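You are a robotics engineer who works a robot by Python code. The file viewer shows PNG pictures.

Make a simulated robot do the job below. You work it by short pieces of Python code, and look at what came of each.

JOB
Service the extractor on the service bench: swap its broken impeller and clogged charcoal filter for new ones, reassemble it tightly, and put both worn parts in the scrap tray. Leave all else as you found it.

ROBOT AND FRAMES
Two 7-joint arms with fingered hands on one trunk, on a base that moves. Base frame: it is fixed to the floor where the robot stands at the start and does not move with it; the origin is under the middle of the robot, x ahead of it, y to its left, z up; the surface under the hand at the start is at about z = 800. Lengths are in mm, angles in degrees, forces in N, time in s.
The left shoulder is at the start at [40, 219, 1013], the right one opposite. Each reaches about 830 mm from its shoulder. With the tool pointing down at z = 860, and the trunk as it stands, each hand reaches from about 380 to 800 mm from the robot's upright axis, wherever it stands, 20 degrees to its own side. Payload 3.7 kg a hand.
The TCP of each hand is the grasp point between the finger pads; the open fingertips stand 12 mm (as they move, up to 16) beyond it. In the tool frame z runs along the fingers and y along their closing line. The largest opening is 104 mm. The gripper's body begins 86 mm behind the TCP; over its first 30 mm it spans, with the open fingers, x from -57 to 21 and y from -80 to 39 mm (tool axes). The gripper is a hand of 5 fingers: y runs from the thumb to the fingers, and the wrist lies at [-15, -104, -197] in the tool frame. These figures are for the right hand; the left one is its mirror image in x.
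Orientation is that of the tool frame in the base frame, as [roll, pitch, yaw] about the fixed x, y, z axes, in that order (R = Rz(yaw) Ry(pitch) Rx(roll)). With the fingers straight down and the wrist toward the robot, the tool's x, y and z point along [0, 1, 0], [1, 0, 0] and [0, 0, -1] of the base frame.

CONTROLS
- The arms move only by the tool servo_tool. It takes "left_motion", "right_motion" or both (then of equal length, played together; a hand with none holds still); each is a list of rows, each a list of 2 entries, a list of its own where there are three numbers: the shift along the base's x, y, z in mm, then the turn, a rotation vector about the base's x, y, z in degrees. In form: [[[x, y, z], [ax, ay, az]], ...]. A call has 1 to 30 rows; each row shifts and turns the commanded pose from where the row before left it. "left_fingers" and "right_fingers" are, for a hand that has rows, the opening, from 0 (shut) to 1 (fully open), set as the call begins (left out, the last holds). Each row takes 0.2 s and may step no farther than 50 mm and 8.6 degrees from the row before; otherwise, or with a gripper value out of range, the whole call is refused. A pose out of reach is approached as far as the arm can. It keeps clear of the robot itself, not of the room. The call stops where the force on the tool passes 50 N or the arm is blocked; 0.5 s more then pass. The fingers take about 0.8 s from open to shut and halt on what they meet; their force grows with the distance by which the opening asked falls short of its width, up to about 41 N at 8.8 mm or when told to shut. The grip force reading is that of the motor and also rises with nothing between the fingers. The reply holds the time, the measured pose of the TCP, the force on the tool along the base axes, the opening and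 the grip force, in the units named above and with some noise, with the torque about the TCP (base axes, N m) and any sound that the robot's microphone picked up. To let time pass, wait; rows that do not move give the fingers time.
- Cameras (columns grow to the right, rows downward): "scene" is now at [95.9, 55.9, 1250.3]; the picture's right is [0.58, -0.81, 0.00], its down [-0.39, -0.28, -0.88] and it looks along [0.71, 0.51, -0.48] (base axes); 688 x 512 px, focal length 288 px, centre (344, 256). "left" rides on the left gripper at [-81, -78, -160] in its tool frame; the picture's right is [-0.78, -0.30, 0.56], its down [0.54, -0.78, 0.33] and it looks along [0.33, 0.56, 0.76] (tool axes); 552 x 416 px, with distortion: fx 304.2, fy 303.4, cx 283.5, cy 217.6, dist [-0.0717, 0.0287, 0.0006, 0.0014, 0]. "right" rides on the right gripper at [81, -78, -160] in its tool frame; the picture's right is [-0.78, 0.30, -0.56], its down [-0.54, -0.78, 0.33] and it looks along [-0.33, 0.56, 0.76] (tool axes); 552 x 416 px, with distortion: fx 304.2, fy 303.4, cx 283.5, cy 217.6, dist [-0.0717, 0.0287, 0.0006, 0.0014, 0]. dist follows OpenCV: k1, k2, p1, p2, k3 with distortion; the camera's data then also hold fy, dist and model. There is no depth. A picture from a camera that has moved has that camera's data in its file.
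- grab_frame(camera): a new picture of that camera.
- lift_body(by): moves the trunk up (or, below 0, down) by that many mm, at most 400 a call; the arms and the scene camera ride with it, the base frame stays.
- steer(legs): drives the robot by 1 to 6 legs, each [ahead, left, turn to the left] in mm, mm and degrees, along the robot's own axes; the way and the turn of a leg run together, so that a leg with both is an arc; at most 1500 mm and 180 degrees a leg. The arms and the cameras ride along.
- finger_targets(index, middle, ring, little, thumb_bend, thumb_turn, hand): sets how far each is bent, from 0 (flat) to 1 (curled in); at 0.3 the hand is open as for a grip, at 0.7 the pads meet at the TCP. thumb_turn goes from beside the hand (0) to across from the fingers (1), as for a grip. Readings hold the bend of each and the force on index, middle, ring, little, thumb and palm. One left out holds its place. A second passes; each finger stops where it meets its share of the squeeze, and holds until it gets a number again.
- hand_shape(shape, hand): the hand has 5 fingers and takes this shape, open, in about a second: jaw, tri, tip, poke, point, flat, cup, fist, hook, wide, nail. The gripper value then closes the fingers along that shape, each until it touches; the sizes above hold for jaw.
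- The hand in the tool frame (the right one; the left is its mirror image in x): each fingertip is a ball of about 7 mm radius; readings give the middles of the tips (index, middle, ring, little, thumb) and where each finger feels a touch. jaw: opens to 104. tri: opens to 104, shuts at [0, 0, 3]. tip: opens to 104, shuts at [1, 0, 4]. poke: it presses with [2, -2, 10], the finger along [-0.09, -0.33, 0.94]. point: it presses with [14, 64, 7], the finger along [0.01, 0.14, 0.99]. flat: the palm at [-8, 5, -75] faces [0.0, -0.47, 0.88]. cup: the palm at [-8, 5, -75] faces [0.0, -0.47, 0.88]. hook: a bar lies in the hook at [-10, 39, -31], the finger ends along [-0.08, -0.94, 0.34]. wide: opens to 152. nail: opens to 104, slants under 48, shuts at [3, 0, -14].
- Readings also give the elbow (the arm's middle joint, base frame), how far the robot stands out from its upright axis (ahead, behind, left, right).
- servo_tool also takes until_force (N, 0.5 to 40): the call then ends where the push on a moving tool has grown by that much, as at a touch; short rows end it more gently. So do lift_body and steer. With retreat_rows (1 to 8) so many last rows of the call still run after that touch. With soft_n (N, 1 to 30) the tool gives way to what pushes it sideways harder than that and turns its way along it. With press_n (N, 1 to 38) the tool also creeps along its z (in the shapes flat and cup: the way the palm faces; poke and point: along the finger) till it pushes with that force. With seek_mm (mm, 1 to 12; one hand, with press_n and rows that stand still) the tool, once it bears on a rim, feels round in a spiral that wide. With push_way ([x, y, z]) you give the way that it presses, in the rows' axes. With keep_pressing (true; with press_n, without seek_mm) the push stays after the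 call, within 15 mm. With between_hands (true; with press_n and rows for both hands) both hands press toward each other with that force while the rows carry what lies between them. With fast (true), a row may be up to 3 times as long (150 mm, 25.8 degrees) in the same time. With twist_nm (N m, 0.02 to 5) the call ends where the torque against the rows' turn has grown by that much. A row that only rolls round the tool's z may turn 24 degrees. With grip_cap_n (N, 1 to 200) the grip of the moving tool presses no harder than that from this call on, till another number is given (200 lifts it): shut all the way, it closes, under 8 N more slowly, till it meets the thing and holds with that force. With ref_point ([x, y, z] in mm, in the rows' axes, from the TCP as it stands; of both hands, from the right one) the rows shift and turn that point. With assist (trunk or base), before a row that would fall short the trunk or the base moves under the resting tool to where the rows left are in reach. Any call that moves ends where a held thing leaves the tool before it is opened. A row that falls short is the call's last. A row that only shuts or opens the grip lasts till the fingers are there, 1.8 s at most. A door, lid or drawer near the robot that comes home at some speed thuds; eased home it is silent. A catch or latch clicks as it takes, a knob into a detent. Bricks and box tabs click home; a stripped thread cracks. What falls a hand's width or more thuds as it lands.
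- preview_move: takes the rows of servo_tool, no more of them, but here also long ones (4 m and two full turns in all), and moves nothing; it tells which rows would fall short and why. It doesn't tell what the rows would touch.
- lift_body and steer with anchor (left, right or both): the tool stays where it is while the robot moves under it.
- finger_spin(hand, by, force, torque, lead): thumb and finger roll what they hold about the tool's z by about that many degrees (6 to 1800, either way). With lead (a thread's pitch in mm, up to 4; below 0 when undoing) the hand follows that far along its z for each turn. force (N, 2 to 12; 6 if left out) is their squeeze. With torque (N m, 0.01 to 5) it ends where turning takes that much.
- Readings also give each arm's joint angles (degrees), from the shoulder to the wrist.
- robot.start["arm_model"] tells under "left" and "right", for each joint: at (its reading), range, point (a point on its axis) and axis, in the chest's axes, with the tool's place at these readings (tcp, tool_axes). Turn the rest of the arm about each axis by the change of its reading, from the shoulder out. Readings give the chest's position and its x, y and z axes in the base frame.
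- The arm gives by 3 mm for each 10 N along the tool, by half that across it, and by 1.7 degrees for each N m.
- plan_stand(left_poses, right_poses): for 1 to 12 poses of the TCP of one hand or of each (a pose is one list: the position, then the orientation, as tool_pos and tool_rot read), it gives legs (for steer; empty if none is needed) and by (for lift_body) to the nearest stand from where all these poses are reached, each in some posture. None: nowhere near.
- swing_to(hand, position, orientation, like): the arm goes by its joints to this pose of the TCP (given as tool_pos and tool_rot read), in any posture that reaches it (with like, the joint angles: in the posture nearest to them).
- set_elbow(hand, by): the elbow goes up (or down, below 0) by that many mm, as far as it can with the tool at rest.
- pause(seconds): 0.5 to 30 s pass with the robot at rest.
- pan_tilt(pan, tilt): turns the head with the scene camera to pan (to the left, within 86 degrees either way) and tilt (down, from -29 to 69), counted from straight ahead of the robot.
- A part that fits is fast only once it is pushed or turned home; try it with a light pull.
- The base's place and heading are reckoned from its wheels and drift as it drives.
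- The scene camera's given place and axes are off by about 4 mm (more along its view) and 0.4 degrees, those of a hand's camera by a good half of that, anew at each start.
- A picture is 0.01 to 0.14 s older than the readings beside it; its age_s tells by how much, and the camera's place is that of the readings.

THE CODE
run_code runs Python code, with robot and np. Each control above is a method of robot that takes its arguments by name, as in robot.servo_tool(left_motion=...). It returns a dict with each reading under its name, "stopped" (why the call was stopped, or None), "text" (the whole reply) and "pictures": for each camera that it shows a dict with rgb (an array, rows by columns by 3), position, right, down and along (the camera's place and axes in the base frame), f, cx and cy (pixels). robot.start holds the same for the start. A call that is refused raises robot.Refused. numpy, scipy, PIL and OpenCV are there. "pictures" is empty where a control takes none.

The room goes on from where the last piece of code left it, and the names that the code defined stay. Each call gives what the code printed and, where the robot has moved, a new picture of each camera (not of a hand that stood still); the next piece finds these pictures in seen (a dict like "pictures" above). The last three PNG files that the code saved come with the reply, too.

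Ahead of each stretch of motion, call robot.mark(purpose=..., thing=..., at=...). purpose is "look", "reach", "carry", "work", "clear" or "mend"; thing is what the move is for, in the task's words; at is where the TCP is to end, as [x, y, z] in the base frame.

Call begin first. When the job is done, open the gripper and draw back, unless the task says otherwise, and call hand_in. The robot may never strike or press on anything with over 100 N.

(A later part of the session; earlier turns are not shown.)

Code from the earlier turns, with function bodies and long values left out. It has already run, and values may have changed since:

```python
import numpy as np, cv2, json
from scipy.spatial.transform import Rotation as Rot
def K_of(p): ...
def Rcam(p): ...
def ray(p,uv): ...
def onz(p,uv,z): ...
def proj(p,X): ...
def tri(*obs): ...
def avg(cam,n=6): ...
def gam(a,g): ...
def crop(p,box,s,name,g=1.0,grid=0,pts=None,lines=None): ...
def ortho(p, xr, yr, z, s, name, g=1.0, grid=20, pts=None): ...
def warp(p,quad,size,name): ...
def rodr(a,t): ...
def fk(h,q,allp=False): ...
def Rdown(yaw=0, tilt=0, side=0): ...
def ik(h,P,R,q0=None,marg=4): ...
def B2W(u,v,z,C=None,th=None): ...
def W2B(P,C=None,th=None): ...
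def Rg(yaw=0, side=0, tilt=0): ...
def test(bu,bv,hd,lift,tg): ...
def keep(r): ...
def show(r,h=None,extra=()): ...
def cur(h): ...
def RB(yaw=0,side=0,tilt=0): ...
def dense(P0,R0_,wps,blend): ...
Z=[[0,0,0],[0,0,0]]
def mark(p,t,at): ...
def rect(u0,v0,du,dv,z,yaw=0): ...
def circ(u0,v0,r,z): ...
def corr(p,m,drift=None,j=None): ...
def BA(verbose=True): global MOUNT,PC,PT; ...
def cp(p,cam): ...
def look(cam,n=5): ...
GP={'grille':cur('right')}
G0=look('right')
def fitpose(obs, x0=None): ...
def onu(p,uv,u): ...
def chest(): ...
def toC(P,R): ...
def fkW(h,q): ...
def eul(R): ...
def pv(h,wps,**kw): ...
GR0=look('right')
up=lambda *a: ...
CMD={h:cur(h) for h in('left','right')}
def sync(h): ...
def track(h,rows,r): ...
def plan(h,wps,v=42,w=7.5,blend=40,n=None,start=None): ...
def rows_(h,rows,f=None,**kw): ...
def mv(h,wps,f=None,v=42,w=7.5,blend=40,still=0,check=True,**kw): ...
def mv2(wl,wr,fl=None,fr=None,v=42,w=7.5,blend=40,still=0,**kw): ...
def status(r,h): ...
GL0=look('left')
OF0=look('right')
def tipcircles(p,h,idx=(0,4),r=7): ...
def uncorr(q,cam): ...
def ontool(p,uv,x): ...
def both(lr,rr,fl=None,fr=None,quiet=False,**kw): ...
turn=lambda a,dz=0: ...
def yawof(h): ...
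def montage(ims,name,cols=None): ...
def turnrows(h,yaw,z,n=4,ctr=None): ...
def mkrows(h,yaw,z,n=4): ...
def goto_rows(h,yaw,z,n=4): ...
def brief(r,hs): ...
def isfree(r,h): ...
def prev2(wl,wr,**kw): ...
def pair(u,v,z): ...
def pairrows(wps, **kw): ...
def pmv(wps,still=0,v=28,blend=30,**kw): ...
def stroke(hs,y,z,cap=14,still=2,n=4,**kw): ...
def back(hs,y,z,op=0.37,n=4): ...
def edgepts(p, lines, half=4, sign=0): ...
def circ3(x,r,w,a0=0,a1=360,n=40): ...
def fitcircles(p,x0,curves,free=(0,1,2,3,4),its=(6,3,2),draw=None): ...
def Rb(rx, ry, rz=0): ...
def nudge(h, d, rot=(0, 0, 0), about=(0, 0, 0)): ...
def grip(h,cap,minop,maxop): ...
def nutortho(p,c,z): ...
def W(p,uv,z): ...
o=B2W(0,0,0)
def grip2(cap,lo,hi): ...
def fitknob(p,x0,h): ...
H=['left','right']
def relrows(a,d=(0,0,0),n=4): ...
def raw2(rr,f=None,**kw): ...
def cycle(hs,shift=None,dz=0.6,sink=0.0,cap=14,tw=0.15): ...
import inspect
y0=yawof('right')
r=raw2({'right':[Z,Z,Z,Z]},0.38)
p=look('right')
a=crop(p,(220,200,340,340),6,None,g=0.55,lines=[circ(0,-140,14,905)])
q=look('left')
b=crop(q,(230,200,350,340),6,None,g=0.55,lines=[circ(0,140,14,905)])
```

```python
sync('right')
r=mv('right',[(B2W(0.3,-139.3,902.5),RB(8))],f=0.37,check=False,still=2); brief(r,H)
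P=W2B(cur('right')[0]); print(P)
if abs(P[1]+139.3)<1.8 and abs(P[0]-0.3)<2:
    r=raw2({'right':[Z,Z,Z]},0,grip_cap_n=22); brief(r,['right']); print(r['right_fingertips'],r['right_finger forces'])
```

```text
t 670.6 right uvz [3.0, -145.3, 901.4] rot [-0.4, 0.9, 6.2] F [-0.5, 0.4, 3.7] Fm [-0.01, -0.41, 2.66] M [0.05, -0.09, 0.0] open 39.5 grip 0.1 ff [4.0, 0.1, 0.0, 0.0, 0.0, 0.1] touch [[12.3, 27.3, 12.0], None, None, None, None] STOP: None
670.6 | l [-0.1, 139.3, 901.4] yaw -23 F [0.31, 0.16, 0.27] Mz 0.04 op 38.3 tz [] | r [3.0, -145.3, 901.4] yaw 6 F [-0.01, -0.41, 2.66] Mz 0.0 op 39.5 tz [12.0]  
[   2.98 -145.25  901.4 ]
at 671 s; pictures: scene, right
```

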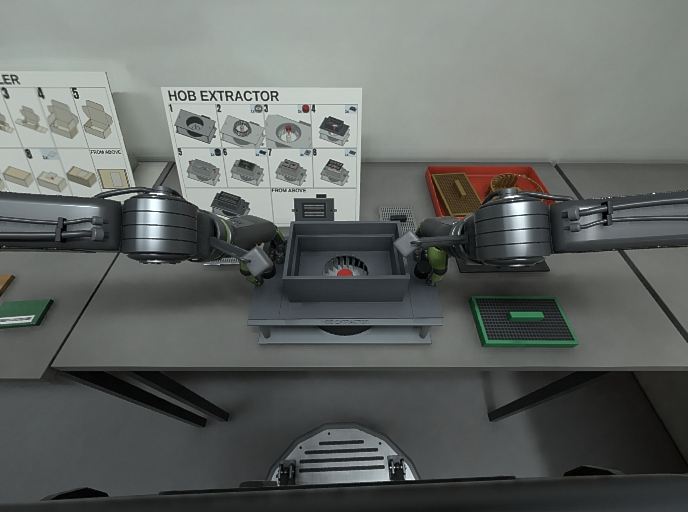

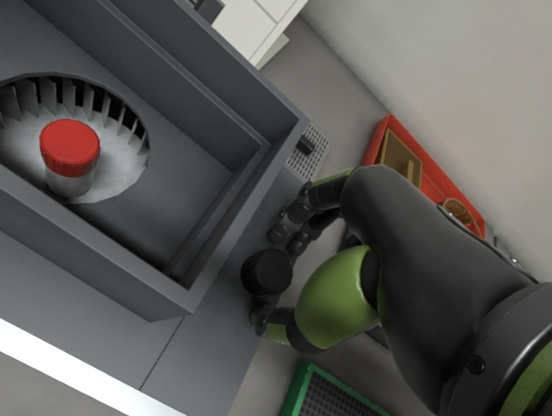

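```python
d=B2W(-2.5,5.8,2.3)-o
r=raw2({'right':[[d.round(2).tolist(),[0,0,0]],Z,Z]},0.37); brief(r,H)
P=W2B(cur('right')[0]); print(P)
if abs(P[1]+139.3)<1.8 and abs(P[0]-0.3)<2:
    r=raw2({'right':[Z,Z,Z]},0,grip_cap_n=22); brief(r,['right']); print(r['right_fingertips'],r['right_finger forces'])
```

```text
671.3 | l [-0.0, 139.3, 901.4] yaw -23 F [-0.05, 0.06, -0.21] Mz 0.0 op 38.9 tz [] | r [0.6, -139.4, 902.1] yaw 6 F [0.52, -0.07, 0.42] Mz 0.04 op 39.4 tz [12.4]  
[   0.6  -139.37  902.1 ]
673.2 | r [0.8, -141.9, 902.1] yaw 6 F [0.28, -0.21, 0.27] Mz -0.05 op 20.4 tz [3.9, 8.7, 1.9]  
[[8.5, 13.8, 4.1], [-8.2, 15.0, 2.7], [-24.8, -6.3, -63.3], [-35.9, -7.9, -68.0], [0.5, -18.4, 2.3]] [6.4, 6.3, 0.0, 0.0, 11.1, 0.0]
at 673 s; pictures: scene, right
```

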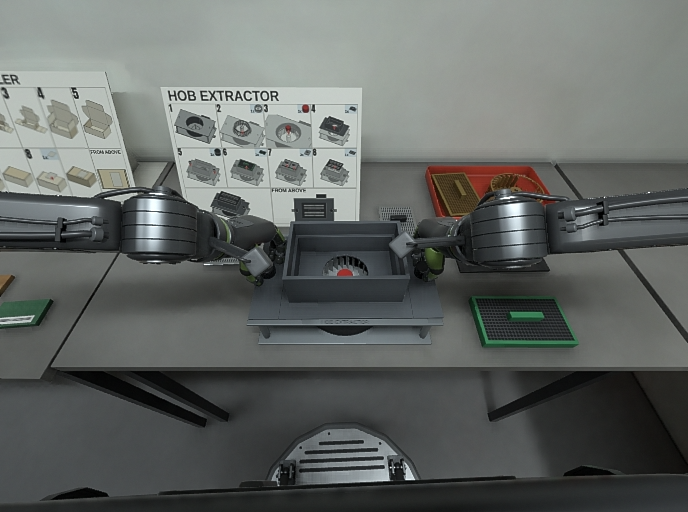

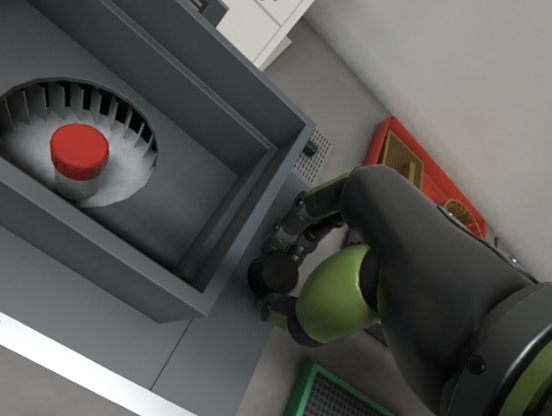

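```python
mark('work','two knobs',B2W(0.2,-139.5,902.5))
y0=yawof('right')
r=raw2({'right':[Z]+[turn(-2)]*7+[Z,Z]},0,grip_cap_n=25,twist_nm=0.35); brief(r,['right']); print(y0-yawof('right'),r['right_fingertips'],r['right_finger forces'])
print([l for l in r['text'].split('\n') if 'sound' in l or 'heard' in l])
```

```text
675.4 | r [0.5, -142.0, 902.5] yaw -8 F [-0.15, -2.46, 0.14] Mz 0.16 op 13.8 tz [4.0, 10.6, 2.6]  
13.99723796167554 [[8.4, 12.5, 2.9], [-7.4, 14.2, 3.3], [-25.0, -3.9, -66.3], [-36.9, -5.5, -69.6], [-3.7, -16.1, 2.5]] [11.8, 11.3, 0.0, 0.0, 23.7, 0.0]
[]
at 675 s; pictures: scene, right
```

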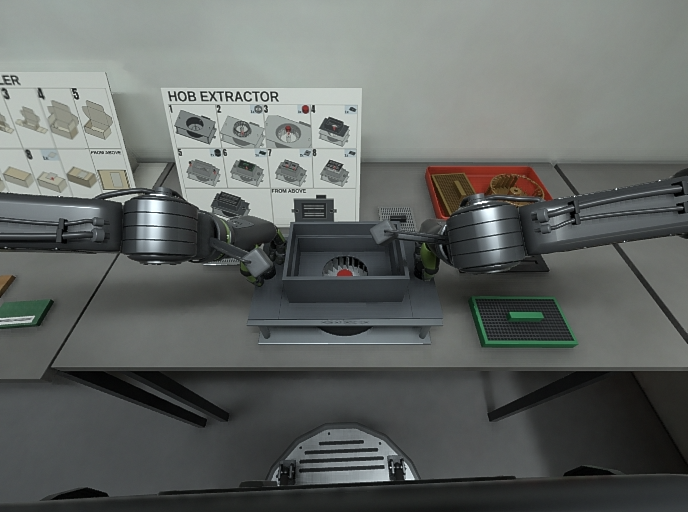

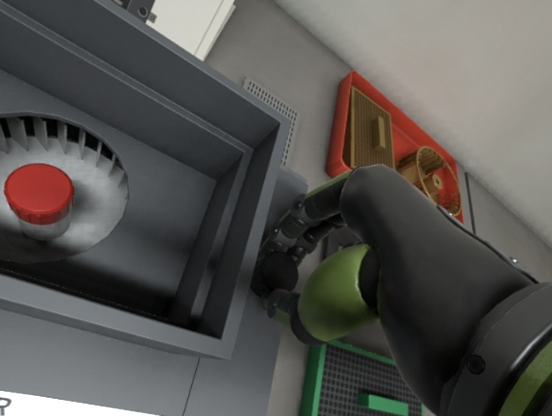

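```python
y0=yawof('right')
r=raw2({'right':[turn(-1.5)]*5+[Z,Z]},0,grip_cap_n=25,twist_nm=0.17); brief(r,['right']); print(y0-yawof('right'),r['right_fingertips'],r['right_finger forces'],r['right_touch'])
print([l for l in r['text'].split('\n') if 'sound' in l or 'heard' in l])
```

```text
677.2 | r [-0.3, -140.9, 902.3] yaw -13 F [-0.1, -3.5, 1.1] Mz -0.02 op 12.4 tz [4.3, 10.6, 1.4] stopped in row 5 (right hand): the torque grew by the amount asked; the commanded pose is now the measured one 
5.701241176194139 [[9.0, 11.6, 3.6], [-10.9, 12.6, 3.9], [-25.0, -3.9, -66.3], [-36.9, -5.5, -69.6], [-5.1, -15.6, 1.4]] [15.0, 16.8, 0.1, 0.1, 20.7, 0.0] [[8.9, 12.1, 4.3], [-7.1, 10.1, 10.6], None, None, [-3.9, -13.1, 1.4]]
[]
at 677 s; pictures: scene, right
```

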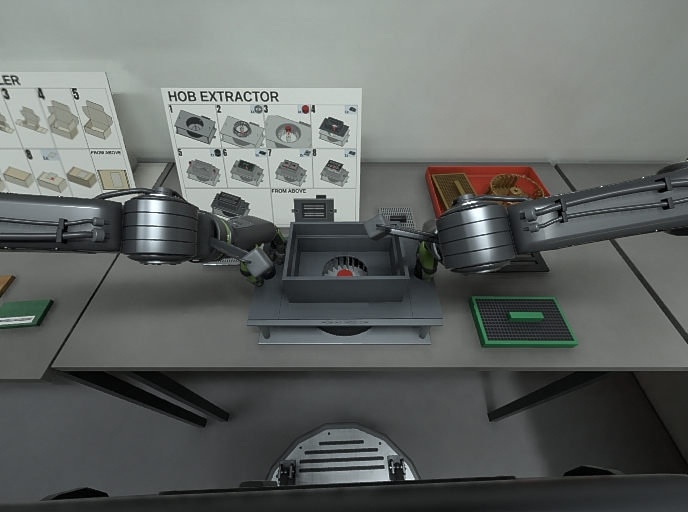

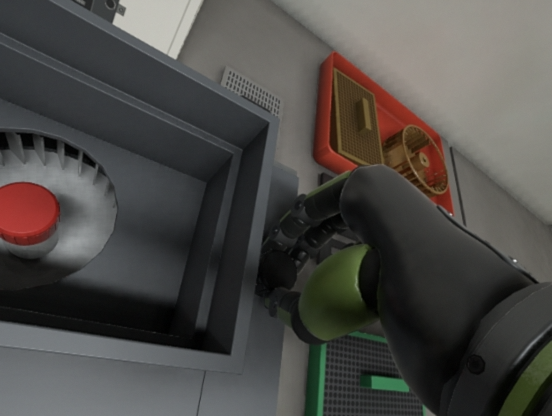

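```python
for k,v in GP.items():
    try: print(k,np.round(W2B(v[0]),1),np.round(Rot.from_matrix(v[1]@RB().T).as_euler('xyz',degrees=True),1))
    except Exception as e: print(k,v)
sync('left'); sync('right')
for side in (0,-8,8):
    try:
        pv('right',[(B2W(0,-145,960),None),(B2W(-40,-300,950),RB(0,side)),(B2W(-57,-334.5,890),RB(0,side)),(B2W(-57,-334.5,830),RB(0,side))]); print(side,'ok')
    except Exception as e: print(side,e)
montage([crop(x,(0,0,552,416),1,None,g=0.8) for x in (GR0,GL0,OF0,G0)],'a.png',2)
```

```text
grille [  1.2   1.  978.8] [ 0.2  0.  -0.1]
grille_set [ 122.4 -343.7  824.2] [ 0.3 -0.1  7.7]
gfR [ -1.2 -45.6 951. ] [-0.1 -0.4 -0. ]
gfR_set [ 219.3 -134.6  820.3] [ 0.3  0.3 -0.2]
gfL [ -1.1  44.4 951.8] [-0.2  0.3  0.1]
gfL_set [133.2 269.8 818.7] [-0.3 -0.   0.1]
oldf [  1.3  -0.9 923.7] [9.7 0.8 0.2]
knobL [ -1.5 141.2 909.3] [-0.2  0.2 39.9]
knobL_set [125.7 400.6 813.7] [ 0.  -0.1 -0.2]
knobR [  -1.2 -140.2  910.2] [ 0.2  0.3 45.2]
knobR_set [ 112.2 -208.6  815.1] [ 0.   0.  45.2]
coverL [ -0.9  92.3 948.6] [ -0.    0.1 -89.9]
coverR [  0.2 -92.9 948.3] [ 0.2  0.1 89.8]
coverL_set [-30.5 443.3 865. ] [ -0.1  -0.2 -90.2]
coverR_set [-30.9 260.3 863.3] [-0.1 -0.  90. ]
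nut [ -1.1  -1.1 883.4] [  0.1  -0.3 114.8]
nut_set [ -46.8 -115.1  898.6] [-0.1  0.1 95.2]
imp [  0.5  -1.  855.5] [-0.1  0.3 -0.1]
newimp [  11.8 -528.8  829.9] [-0.   0.   0.1]
kL2 [126.  399.3 812.7] [-0.   0.4  0. ]
kR2 [ 110.5 -206.6  813.9] [-0.1  0.1 42.2]
0 ok
-8 ok
right hand would fall short: row 5, 6, 7 (row 5: joint 4 at its end (1 is at the shoulder); short by 10.0 mm and 1.0 degrees; another posture of the arm reaches the last pose; with assist the robot looks for a place from which the rows are in reach)
right fingertips at the last pose, as now bent (base frame): [[470.0, 71.0, 825.0], [471.0, 51.0, 828.0], [455.0, 46.0, 899.0], [455.0, 34.0, 905.0], [444.0, 55.0, 829.0]]
8 would fall short
at 677 s; pictures: scene, a.png
```

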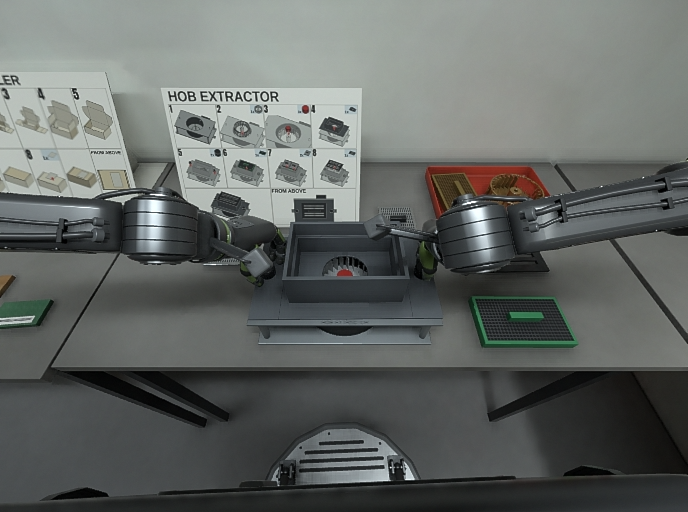

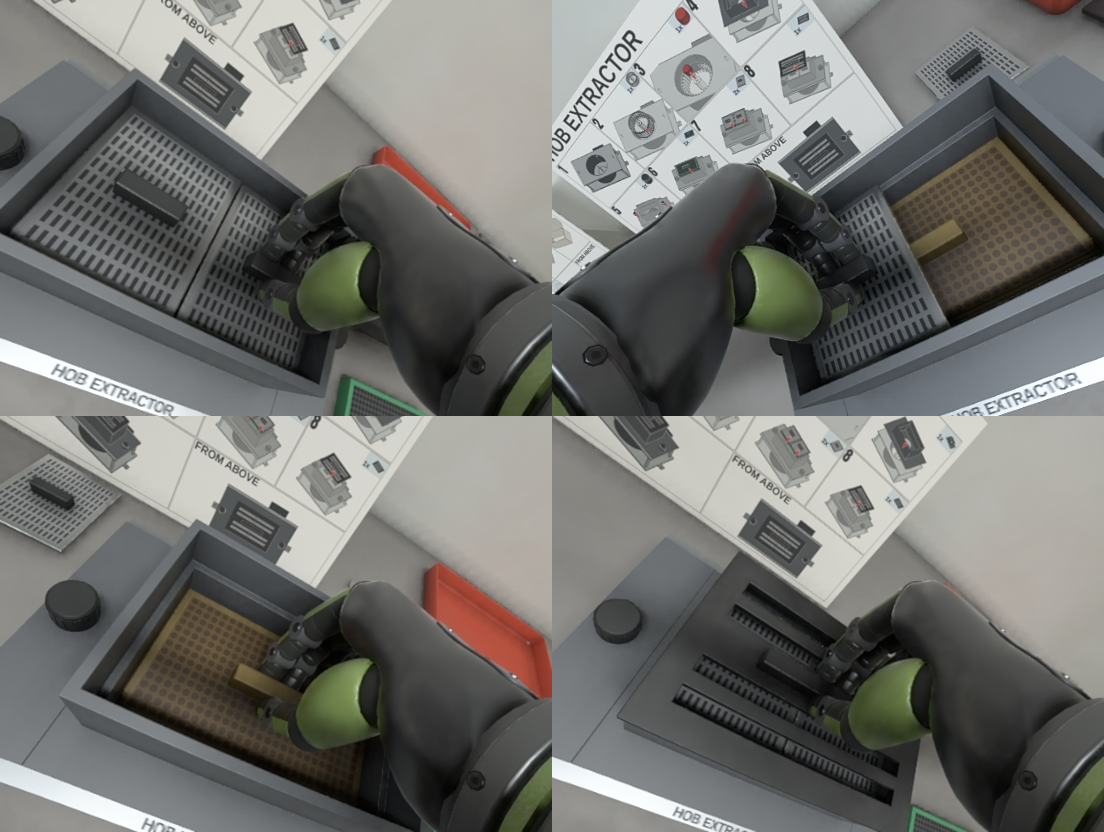

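```python
mark('clear','two knobs',B2W(0,-146,935))
r=raw2({'right':[Z,Z,Z]},0.36); brief(r,H)
sync('left'); sync('right')
mark('reach','new charcoal filter',B2W(-57,-334.5,878))
PL=W2B(CMD['left'][0]); PR=W2B(CMD['right'][0])
wl=[(B2W(PL[0],PL[1]+2,940),None),(B2W(90,240,935),RB(0)),(B2W(133.2,269.8,862),RB(0))]
wr=[(B2W(PR[0],PR[1]-2,940),None),(B2W(-45,-290,935),RB(0)),(B2W(-57,-334.5,878),RB(0))]
r=mv2(wl,wr,fl=0.34,fr=0.34,v=36,blend=22,still=2)
NF0=look('right'); LG0=look('left'); S18=look('scene')
a=crop(NF0,(120,150,420,416),3,None,g=0.75,lines=[rect(-57,-334.5,96,168,819),rect(-57,-334.5,12,60,836)])
b=crop(LG0,(150,150,450,416),3,None,g=0.75,lines=[rect(133.8,269.8,106,88,807),rect(133.8,269.8,12,40,819)])
montage([a,b],'a.png',2)
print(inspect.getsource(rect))
```

```text
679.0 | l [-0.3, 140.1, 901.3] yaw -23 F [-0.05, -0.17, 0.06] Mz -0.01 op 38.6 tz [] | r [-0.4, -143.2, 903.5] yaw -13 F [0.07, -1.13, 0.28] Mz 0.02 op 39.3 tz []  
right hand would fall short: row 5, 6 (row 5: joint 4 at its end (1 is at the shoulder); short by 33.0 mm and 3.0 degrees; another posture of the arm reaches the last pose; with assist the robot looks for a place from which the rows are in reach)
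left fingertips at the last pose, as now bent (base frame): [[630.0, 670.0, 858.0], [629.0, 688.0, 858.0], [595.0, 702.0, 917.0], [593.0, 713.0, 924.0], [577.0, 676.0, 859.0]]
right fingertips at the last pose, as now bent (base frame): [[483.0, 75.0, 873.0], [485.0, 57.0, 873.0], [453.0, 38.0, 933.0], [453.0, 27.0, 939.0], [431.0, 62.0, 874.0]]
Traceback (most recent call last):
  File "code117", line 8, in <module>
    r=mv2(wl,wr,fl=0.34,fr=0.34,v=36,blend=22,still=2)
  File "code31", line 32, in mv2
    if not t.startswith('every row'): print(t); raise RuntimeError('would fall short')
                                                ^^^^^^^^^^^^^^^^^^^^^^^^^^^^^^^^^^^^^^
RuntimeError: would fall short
at 679 s; pictures: scene, right
```

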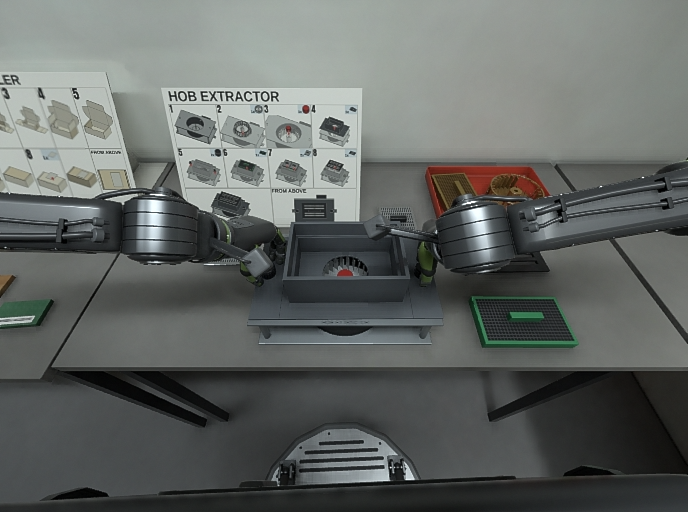

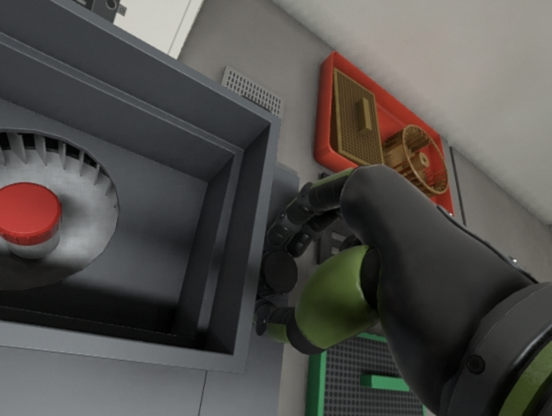

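```python
def tryp(wl,wr,**kw):
    kw={**dict(v=36,w=7.5,blend=22),**kw}
    a={}
    if wl and wr:
        n=max(len(plan('left',wl,**kw)),len(plan('right',wr,**kw)))
        a=dict(left_motion=plan('left',wl,n=n,**kw),right_motion=plan('right',wr,n=n,**kw))
    elif wr: a=dict(right_motion=plan('right',wr,**kw))
    else: a=dict(left_motion=plan('left',wl,**kw))
    t=robot.preview_move(**a)['text']
    return [l[:170] for l in t.split('\n') if 'fingertips' not in l]
for side in (0,-6,-10):
  for zz in (878,862):
    wr=[(B2W(PR[0],PR[1]-2,935),None),(B2W(-15,-280,925),RB(0,side)),(B2W(-57,-334.5,zz),RB(0,side))]
    print(side,zz,tryp(wl,wr))
  wr2=wr+[(B2W(-57,-334.5,831),RB(0,side)),(B2W(-52,-334.5,870),RB(0,side)),(B2W(0,-290,1010),RB(0,side)),(B2W(0,0,1010),RB(0,side)),(B2W(0,0,922),RB(0,side))]
  print(' full',tryp(None,wr2,v=45))
```

```text
0 878 ['every row is in reach']
0 862 ['every row is in reach']
 full ['every row is in reach']
-6 878 ['every row is in reach']
-6 862 ['every row is in reach']
 full ['every row is in reach']
-10 878 ['every row is in reach']
-10 862 ['every row is in reach']
 full ['every row is in reach']
at 679 s; pictures: scene
```

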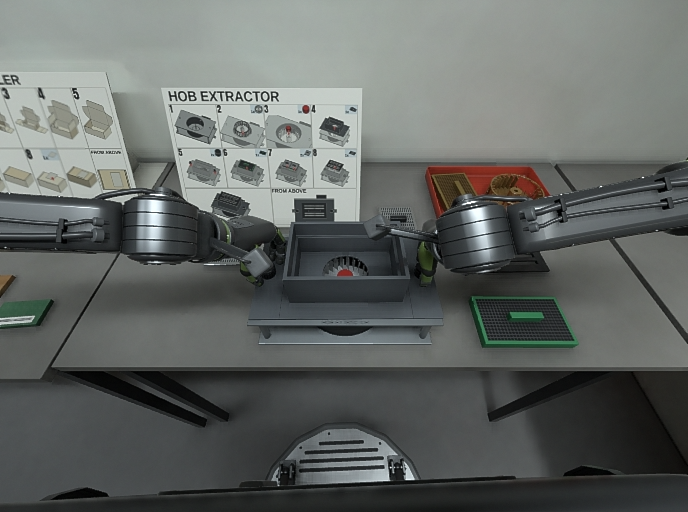

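```python
wr=[(B2W(PR[0],PR[1]-2,937),None),(B2W(-12,-280,925),RB(0)),(B2W(-57,-334.5,866),RB(0))]
r=mv2(wl,wr,fl=0.34,fr=0.34,v=36,blend=22,still=2)
NF0=look('right'); LG0=look('left'); S18=look('scene')
a=crop(NF0,(100,150,400,416),3,None,g=0.75,lines=[rect(-57,-334.5,96,168,819),rect(-57,-334.5,12,60,836)])
b=crop(LG0,(150,150,450,416),3,None,g=0.75,lines=[rect(133.8,269.8,106,88,807),rect(133.8,269.8,12,40,819)])
montage([a,b],'a.png',2)
```

```text
t 682.1 left uvz [132.4, 269.2, 860.0] rot [-0.2, -0.1, 0.1] F [0.4, -0.4, -0.1] Fm [-0.18, 0.04, -0.11] M [-0.02, 0.0, 0.0] open 34.5 grip 0.1 ff [0.0, 0.0, 0.1, 0.0, 0.0, 0.0] touch None STOP: None
t 682.1 right uvz [-55.8, -333.5, 863.4] rot [-0.2, 0.3, -0.3] F [-0.3, -0.5, 0.1] Fm [-0.28, -0.11, 0.11] M [0.0, 0.01, 0.0] open 34.0 grip 0.0 ff [0.0, 0.0, 0.1, 0.0, 0.1, 0.0] touch None STOP: None
at 682 s; pictures: scene, right, left, a.png
```

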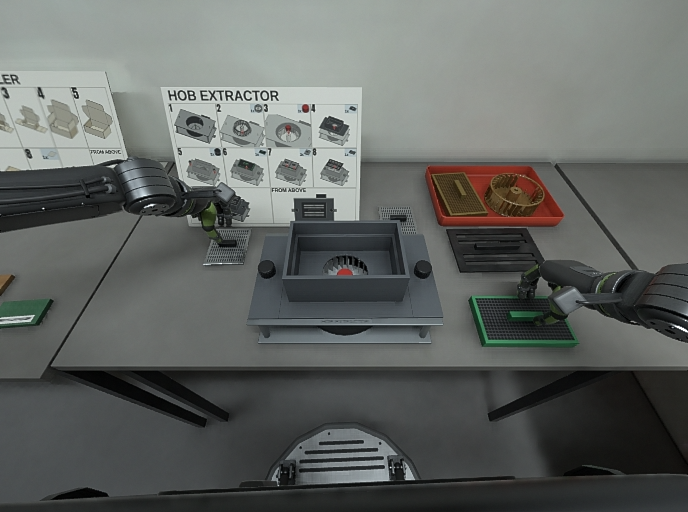

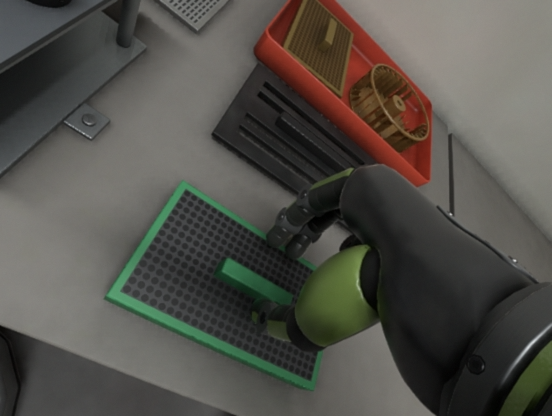

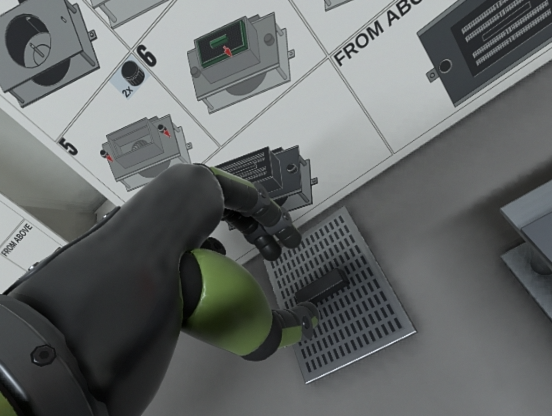

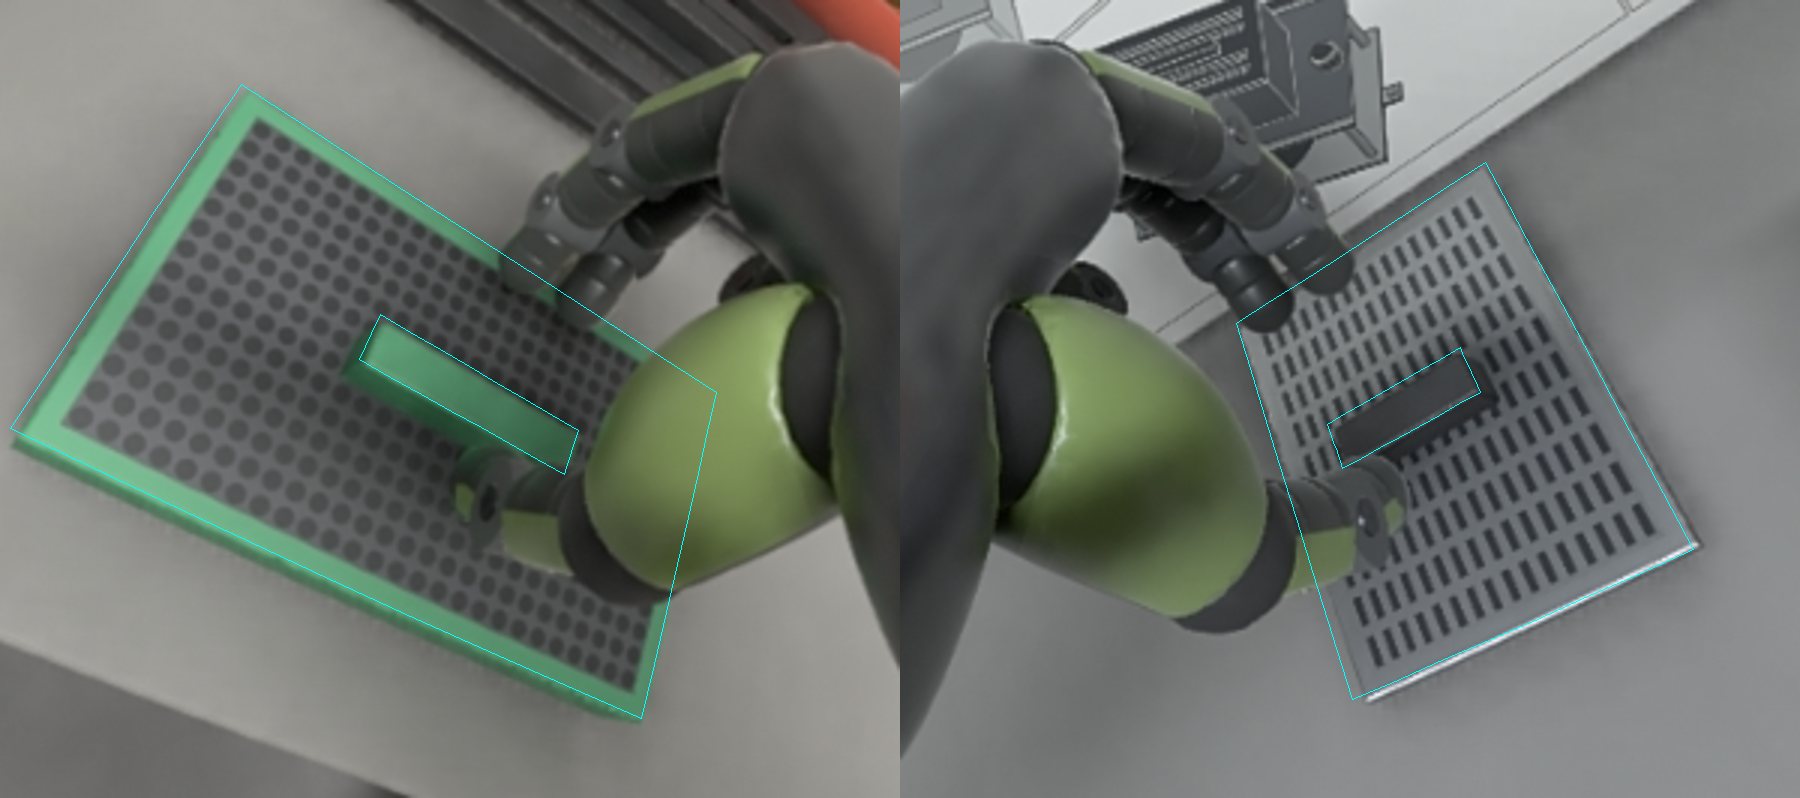

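```python
mark('reach','new charcoal filter',B2W(-57.6,-335.2,832.5))
r=mv2([(B2W(133.3,268.8,820),RB(0))],[(B2W(-57.6,-335.0,832.8),RB(0))],fl=0.26,fr=0.26,v=14,still=2)
ok=all(abs(r[h+'_mean force'][2])<3 for h in H)
if ok:
    r=both([Z],[Z],0,0,grip_cap_n=16)
    if min(r[h+'_finger_force'] for h in H)<8: r=both([Z,Z],[Z,Z])
    print(r['left_fingertips'],r['right_fingertips'])
NF1=look('right'); LG1=look('left')
```

```text
t 683.9 left uvz [132.3, 267.3, 820.4] rot [-0.2, -0.1, 0.1] F [1.7, 0.4, 0.0] Fm [0.01, 0.23, 0.03] M [0.03, 0.02, 0.03] open 24.9 grip 0.0 ff [0.0, 0.0, 0.0, 0.0, 0.0, 0.0] touch None STOP: None
t 683.9 right uvz [-56.8, -332.3, 834.8] rot [0.0, -0.1, -0.1] F [0.3, -0.5, 4.8] Fm [-0.19, -0.3, 5.06] M [0.02, 0.08, 0.01] open 26.4 grip 0.0 ff [0.0, 0.0, 0.0, 0.0, 4.3, 0.0] touch [None, None, None, None, [2.8, -24.0, 12.4]] STOP: None
at 684 s; pictures: scene, right, left
```

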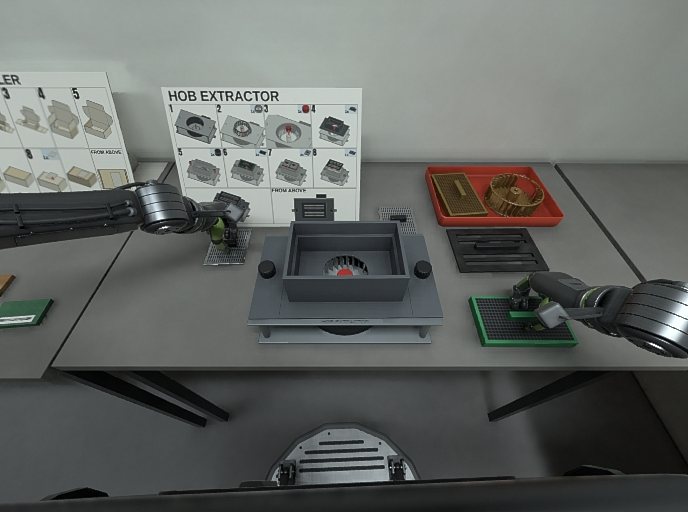

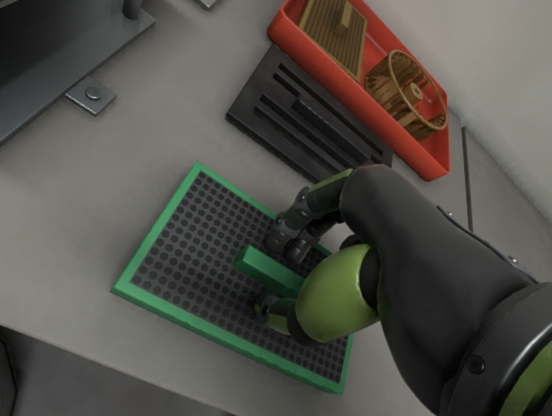

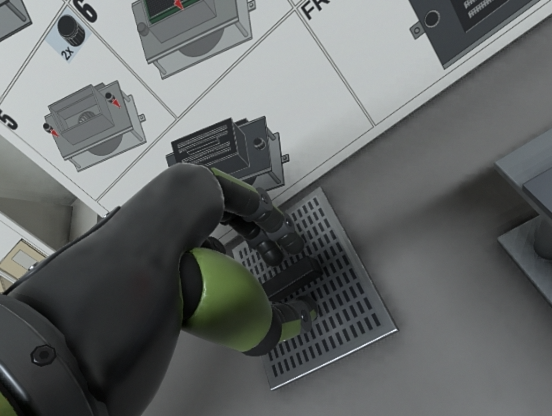

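```python
dl=(B2W(0.6,1.2,0)-o).round(2).tolist(); dr=(B2W(-0.5,-1.8,2.4)-o).round(2).tolist()
r=both([[dl,[0,0,0]]],[[dr,[0,0,0]]])
r=both([Z],[Z],0,0,grip_cap_n=16)
if min(r[h+'_finger_force'] for h in H)<8: r=both([Z,Z],[Z,Z])
print(r['left_fingertips'],r['right_fingertips'])
NF1=look('right'); LG1=look('left')
```

```text
t 684.4 left uvz [132.6, 267.6, 820.7] rot [-0.2, -0.1, 0.1] F [-0.3, -0.6, -0.6] Fm None M [0.0, 0.02, -0.02] open 24.9 grip 0.1 ff [0.0, 0.0, 0.0, 0.0, 0.0, 0.0] touch None STOP: None
t 684.4 right uvz [-56.4, -336.0, 834.8] rot [0.0, -0.1, -0.2] F [0.6, 0.3, 1.0] Fm None M [0.01, 0.01, 0.0] open 26.9 grip 0.0 ff [0.0, 0.0, 0.0, 0.0, 0.9, 0.0] touch [None, None, None, None, [4.4, -25.2, 11.7]] STOP: None
t 685.7 left uvz [132.4, 267.6, 820.7] rot [-0.2, -0.1, 0.1] F [-0.4, -0.6, 0.1] Fm [0.1, 0.11, -0.03] M [-0.01, -0.01, 0.03] open 3.2 grip 16.0 ff [7.7, 5.6, 0.0, 0.1, 13.3, 0.0] touch [[-9.7, 4.6, 5.4], [9.2, 4.9, 4.1], None, None, [0.5, -6.6, 2.7]] STOP: None
t 685.7 right uvz [-56.6, -336.0, 834.5] rot [0.0, -0.2, -0.2] F [0.1, 0.3, 0.5] Fm [0.3, 0.12, 0.91] M [0.01, -0.01, -0.03] open 8.4 grip 16.1 ff [8.0, 5.5, 0.0, 0.1, 12.8, 0.1] touch [[7.7, 6.5, 5.1], [-8.9, 5.0, 2.7], None, None, [0.0, -8.0, 3.0]] STOP: None
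[[-8.5, 9.4, 5.0], [9.4, 11.1, 4.0], [24.7, -6.7, -57.2], [36.3, -7.9, -63.8], [-0.2, -12.3, 2.5]] [[9.0, 9.6, 4.0], [-8.7, 10.1, 2.8], [-25.0, -7.0, -56.8], [-35.9, -7.5, -63.9], [0.3, -11.7, 3.2]]
at 686 s; pictures: scene, right, left
```

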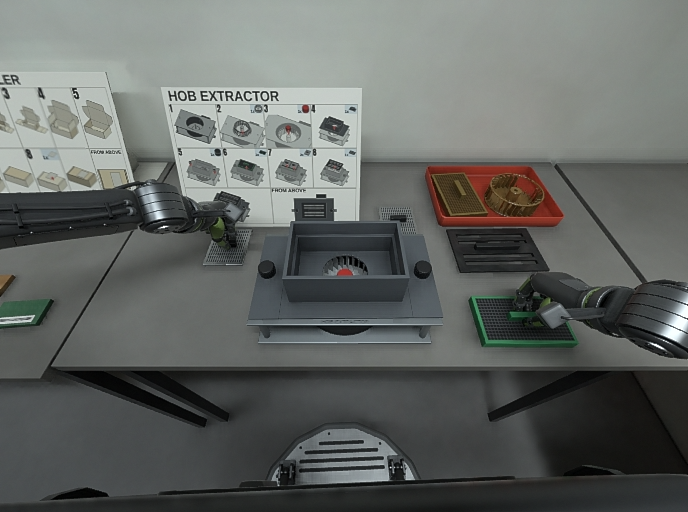

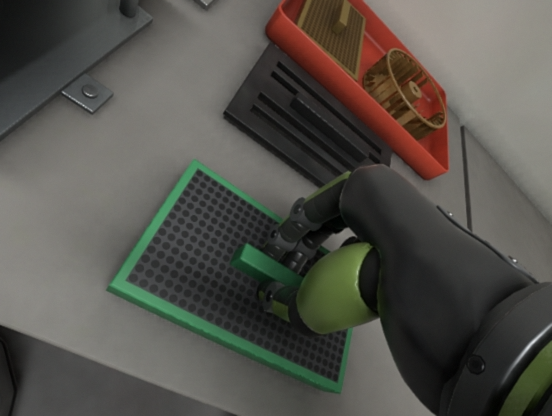

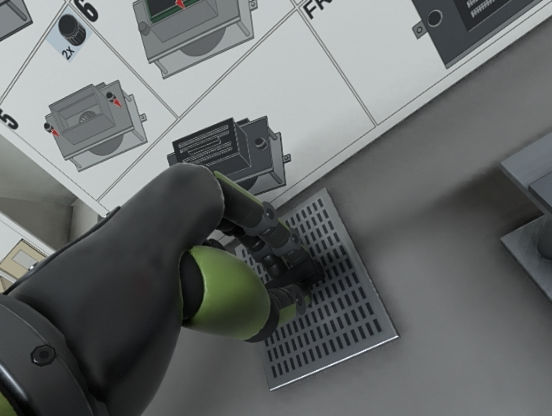

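```python
mark('carry','new charcoal filter',B2W(0,0,1003))
PL=W2B(CMD['left'][0]); PR=W2B(CMD['right'][0]); print(PL,PR)
wr=[(B2W(PR[0]+3,PR[1],868),RB(0)),(B2W(0,-295,1012),RB(0)),(B2W(0,-60,1012),RB(0)),(B2W(0.5,-0.8,1003),RB(0))]
wl=[(B2W(PL[0]-3,PL[1],860),RB(0)),(B2W(20,285,992),RB(0))]
r=mv2(wl,wr,v=36,blend=25,still=3)
NF2=look('right'); LG2=look('left'); S19=look('scene')
P=W2B(cur('right')[0])
a=crop(NF1,(60,110,400,416),2.7,None,g=0.75)
b=crop(NF2,(60,110,400,416),2.7,None,g=0.75,lines=[rect(0,0,110,179,958),rect(0,0,122,191,958)])
montage([a,b],'a.png',2)
```

```text
[133.26 268.94 820.3 ] [ -57.42 -336.17  835.25]
t 690.3 left uvz [21.4, 286.7, 992.1] rot [0.2, 0.0, -0.0] F [0.8, -0.3, -1.0] Fm [0.11, 0.14, -0.62] M [0.0, 0.03, 0.0] open 3.7 grip 16.0 ff [9.6, 7.5, 0.0, 0.1, 17.0, 0.0] touch [[-8.5, 5.8, 4.7], [8.6, 4.8, 4.3], None, None, [0.8, -6.8, 3.7]] STOP: None
t 690.3 right uvz [0.8, -0.3, 1002.2] rot [-0.0, 0.0, -0.1] F [-0.1, -0.2, -2.5] Fm [-0.2, 0.06, -2.16] M [0.03, 0.0, 0.01] open 6.6 grip 15.7 ff [8.5, 6.2, 0.0, 0.0, 14.8, 0.0] touch [[10.3, 3.9, 3.5], [-9.0, 4.5, 3.6], None, None, [1.3, -7.3, 2.7]] STOP: None
at 690 s; pictures: scene, right, left, a.png
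```

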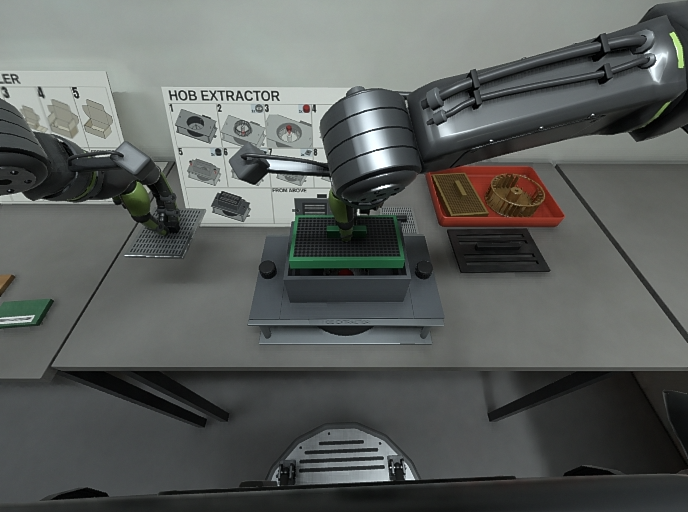

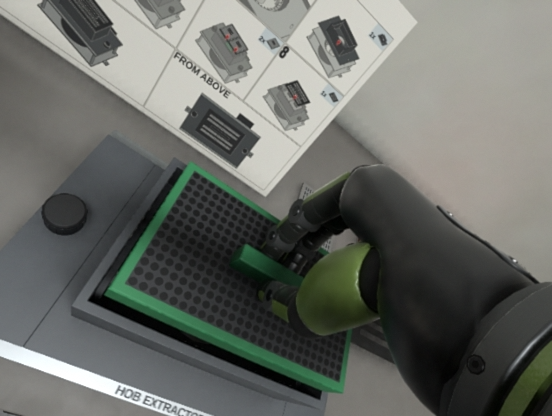

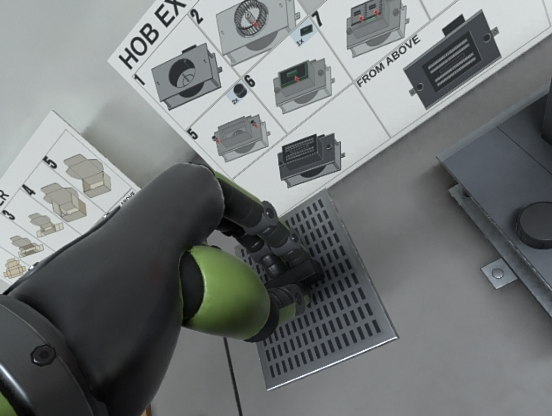

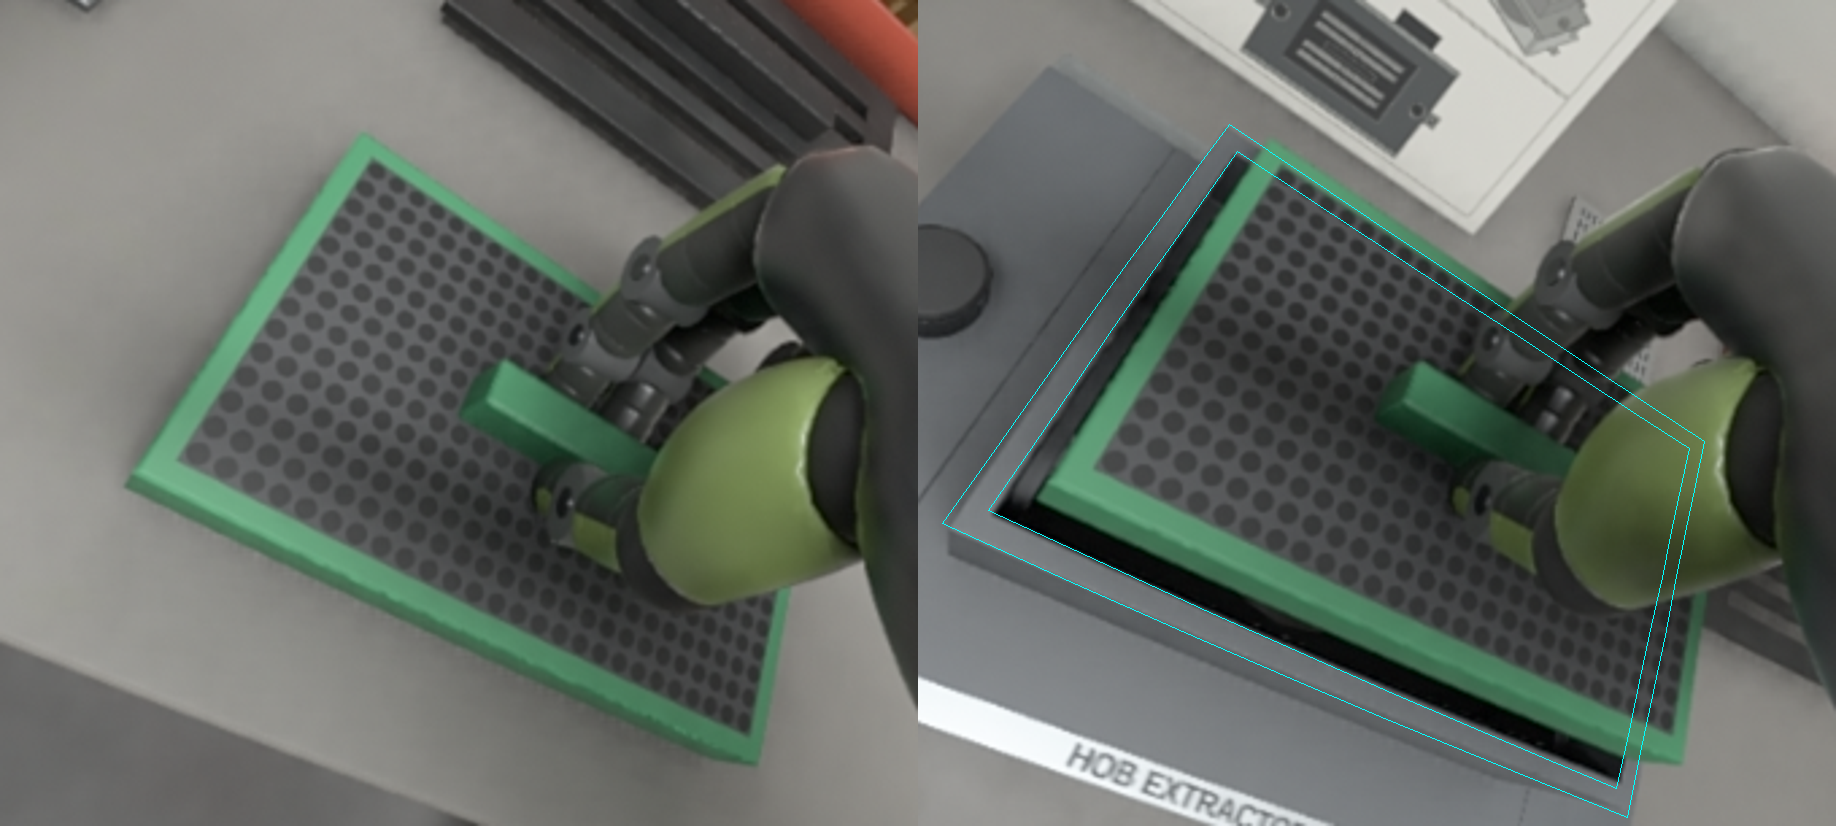

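```python
ims=[]
for p in (NF1,NF2):
    for c in ((195,162),(110,288),(340,385)):
        ims.append(crop(p,(c[0]-25,c[1]-25,c[0]+25,c[1]+25),9,None,g=0.7,grid=10))
for c in ((177,163),(80,302),(322,402)):
    ims.append(crop(NF2,(c[0]-25,min(c[1]-25,366),c[0]+25,min(c[1]+25,416)),9,None,g=0.55,grid=10))
montage(ims,'a.png',3)
```

```text
at 690 s; pictures: a.png
```

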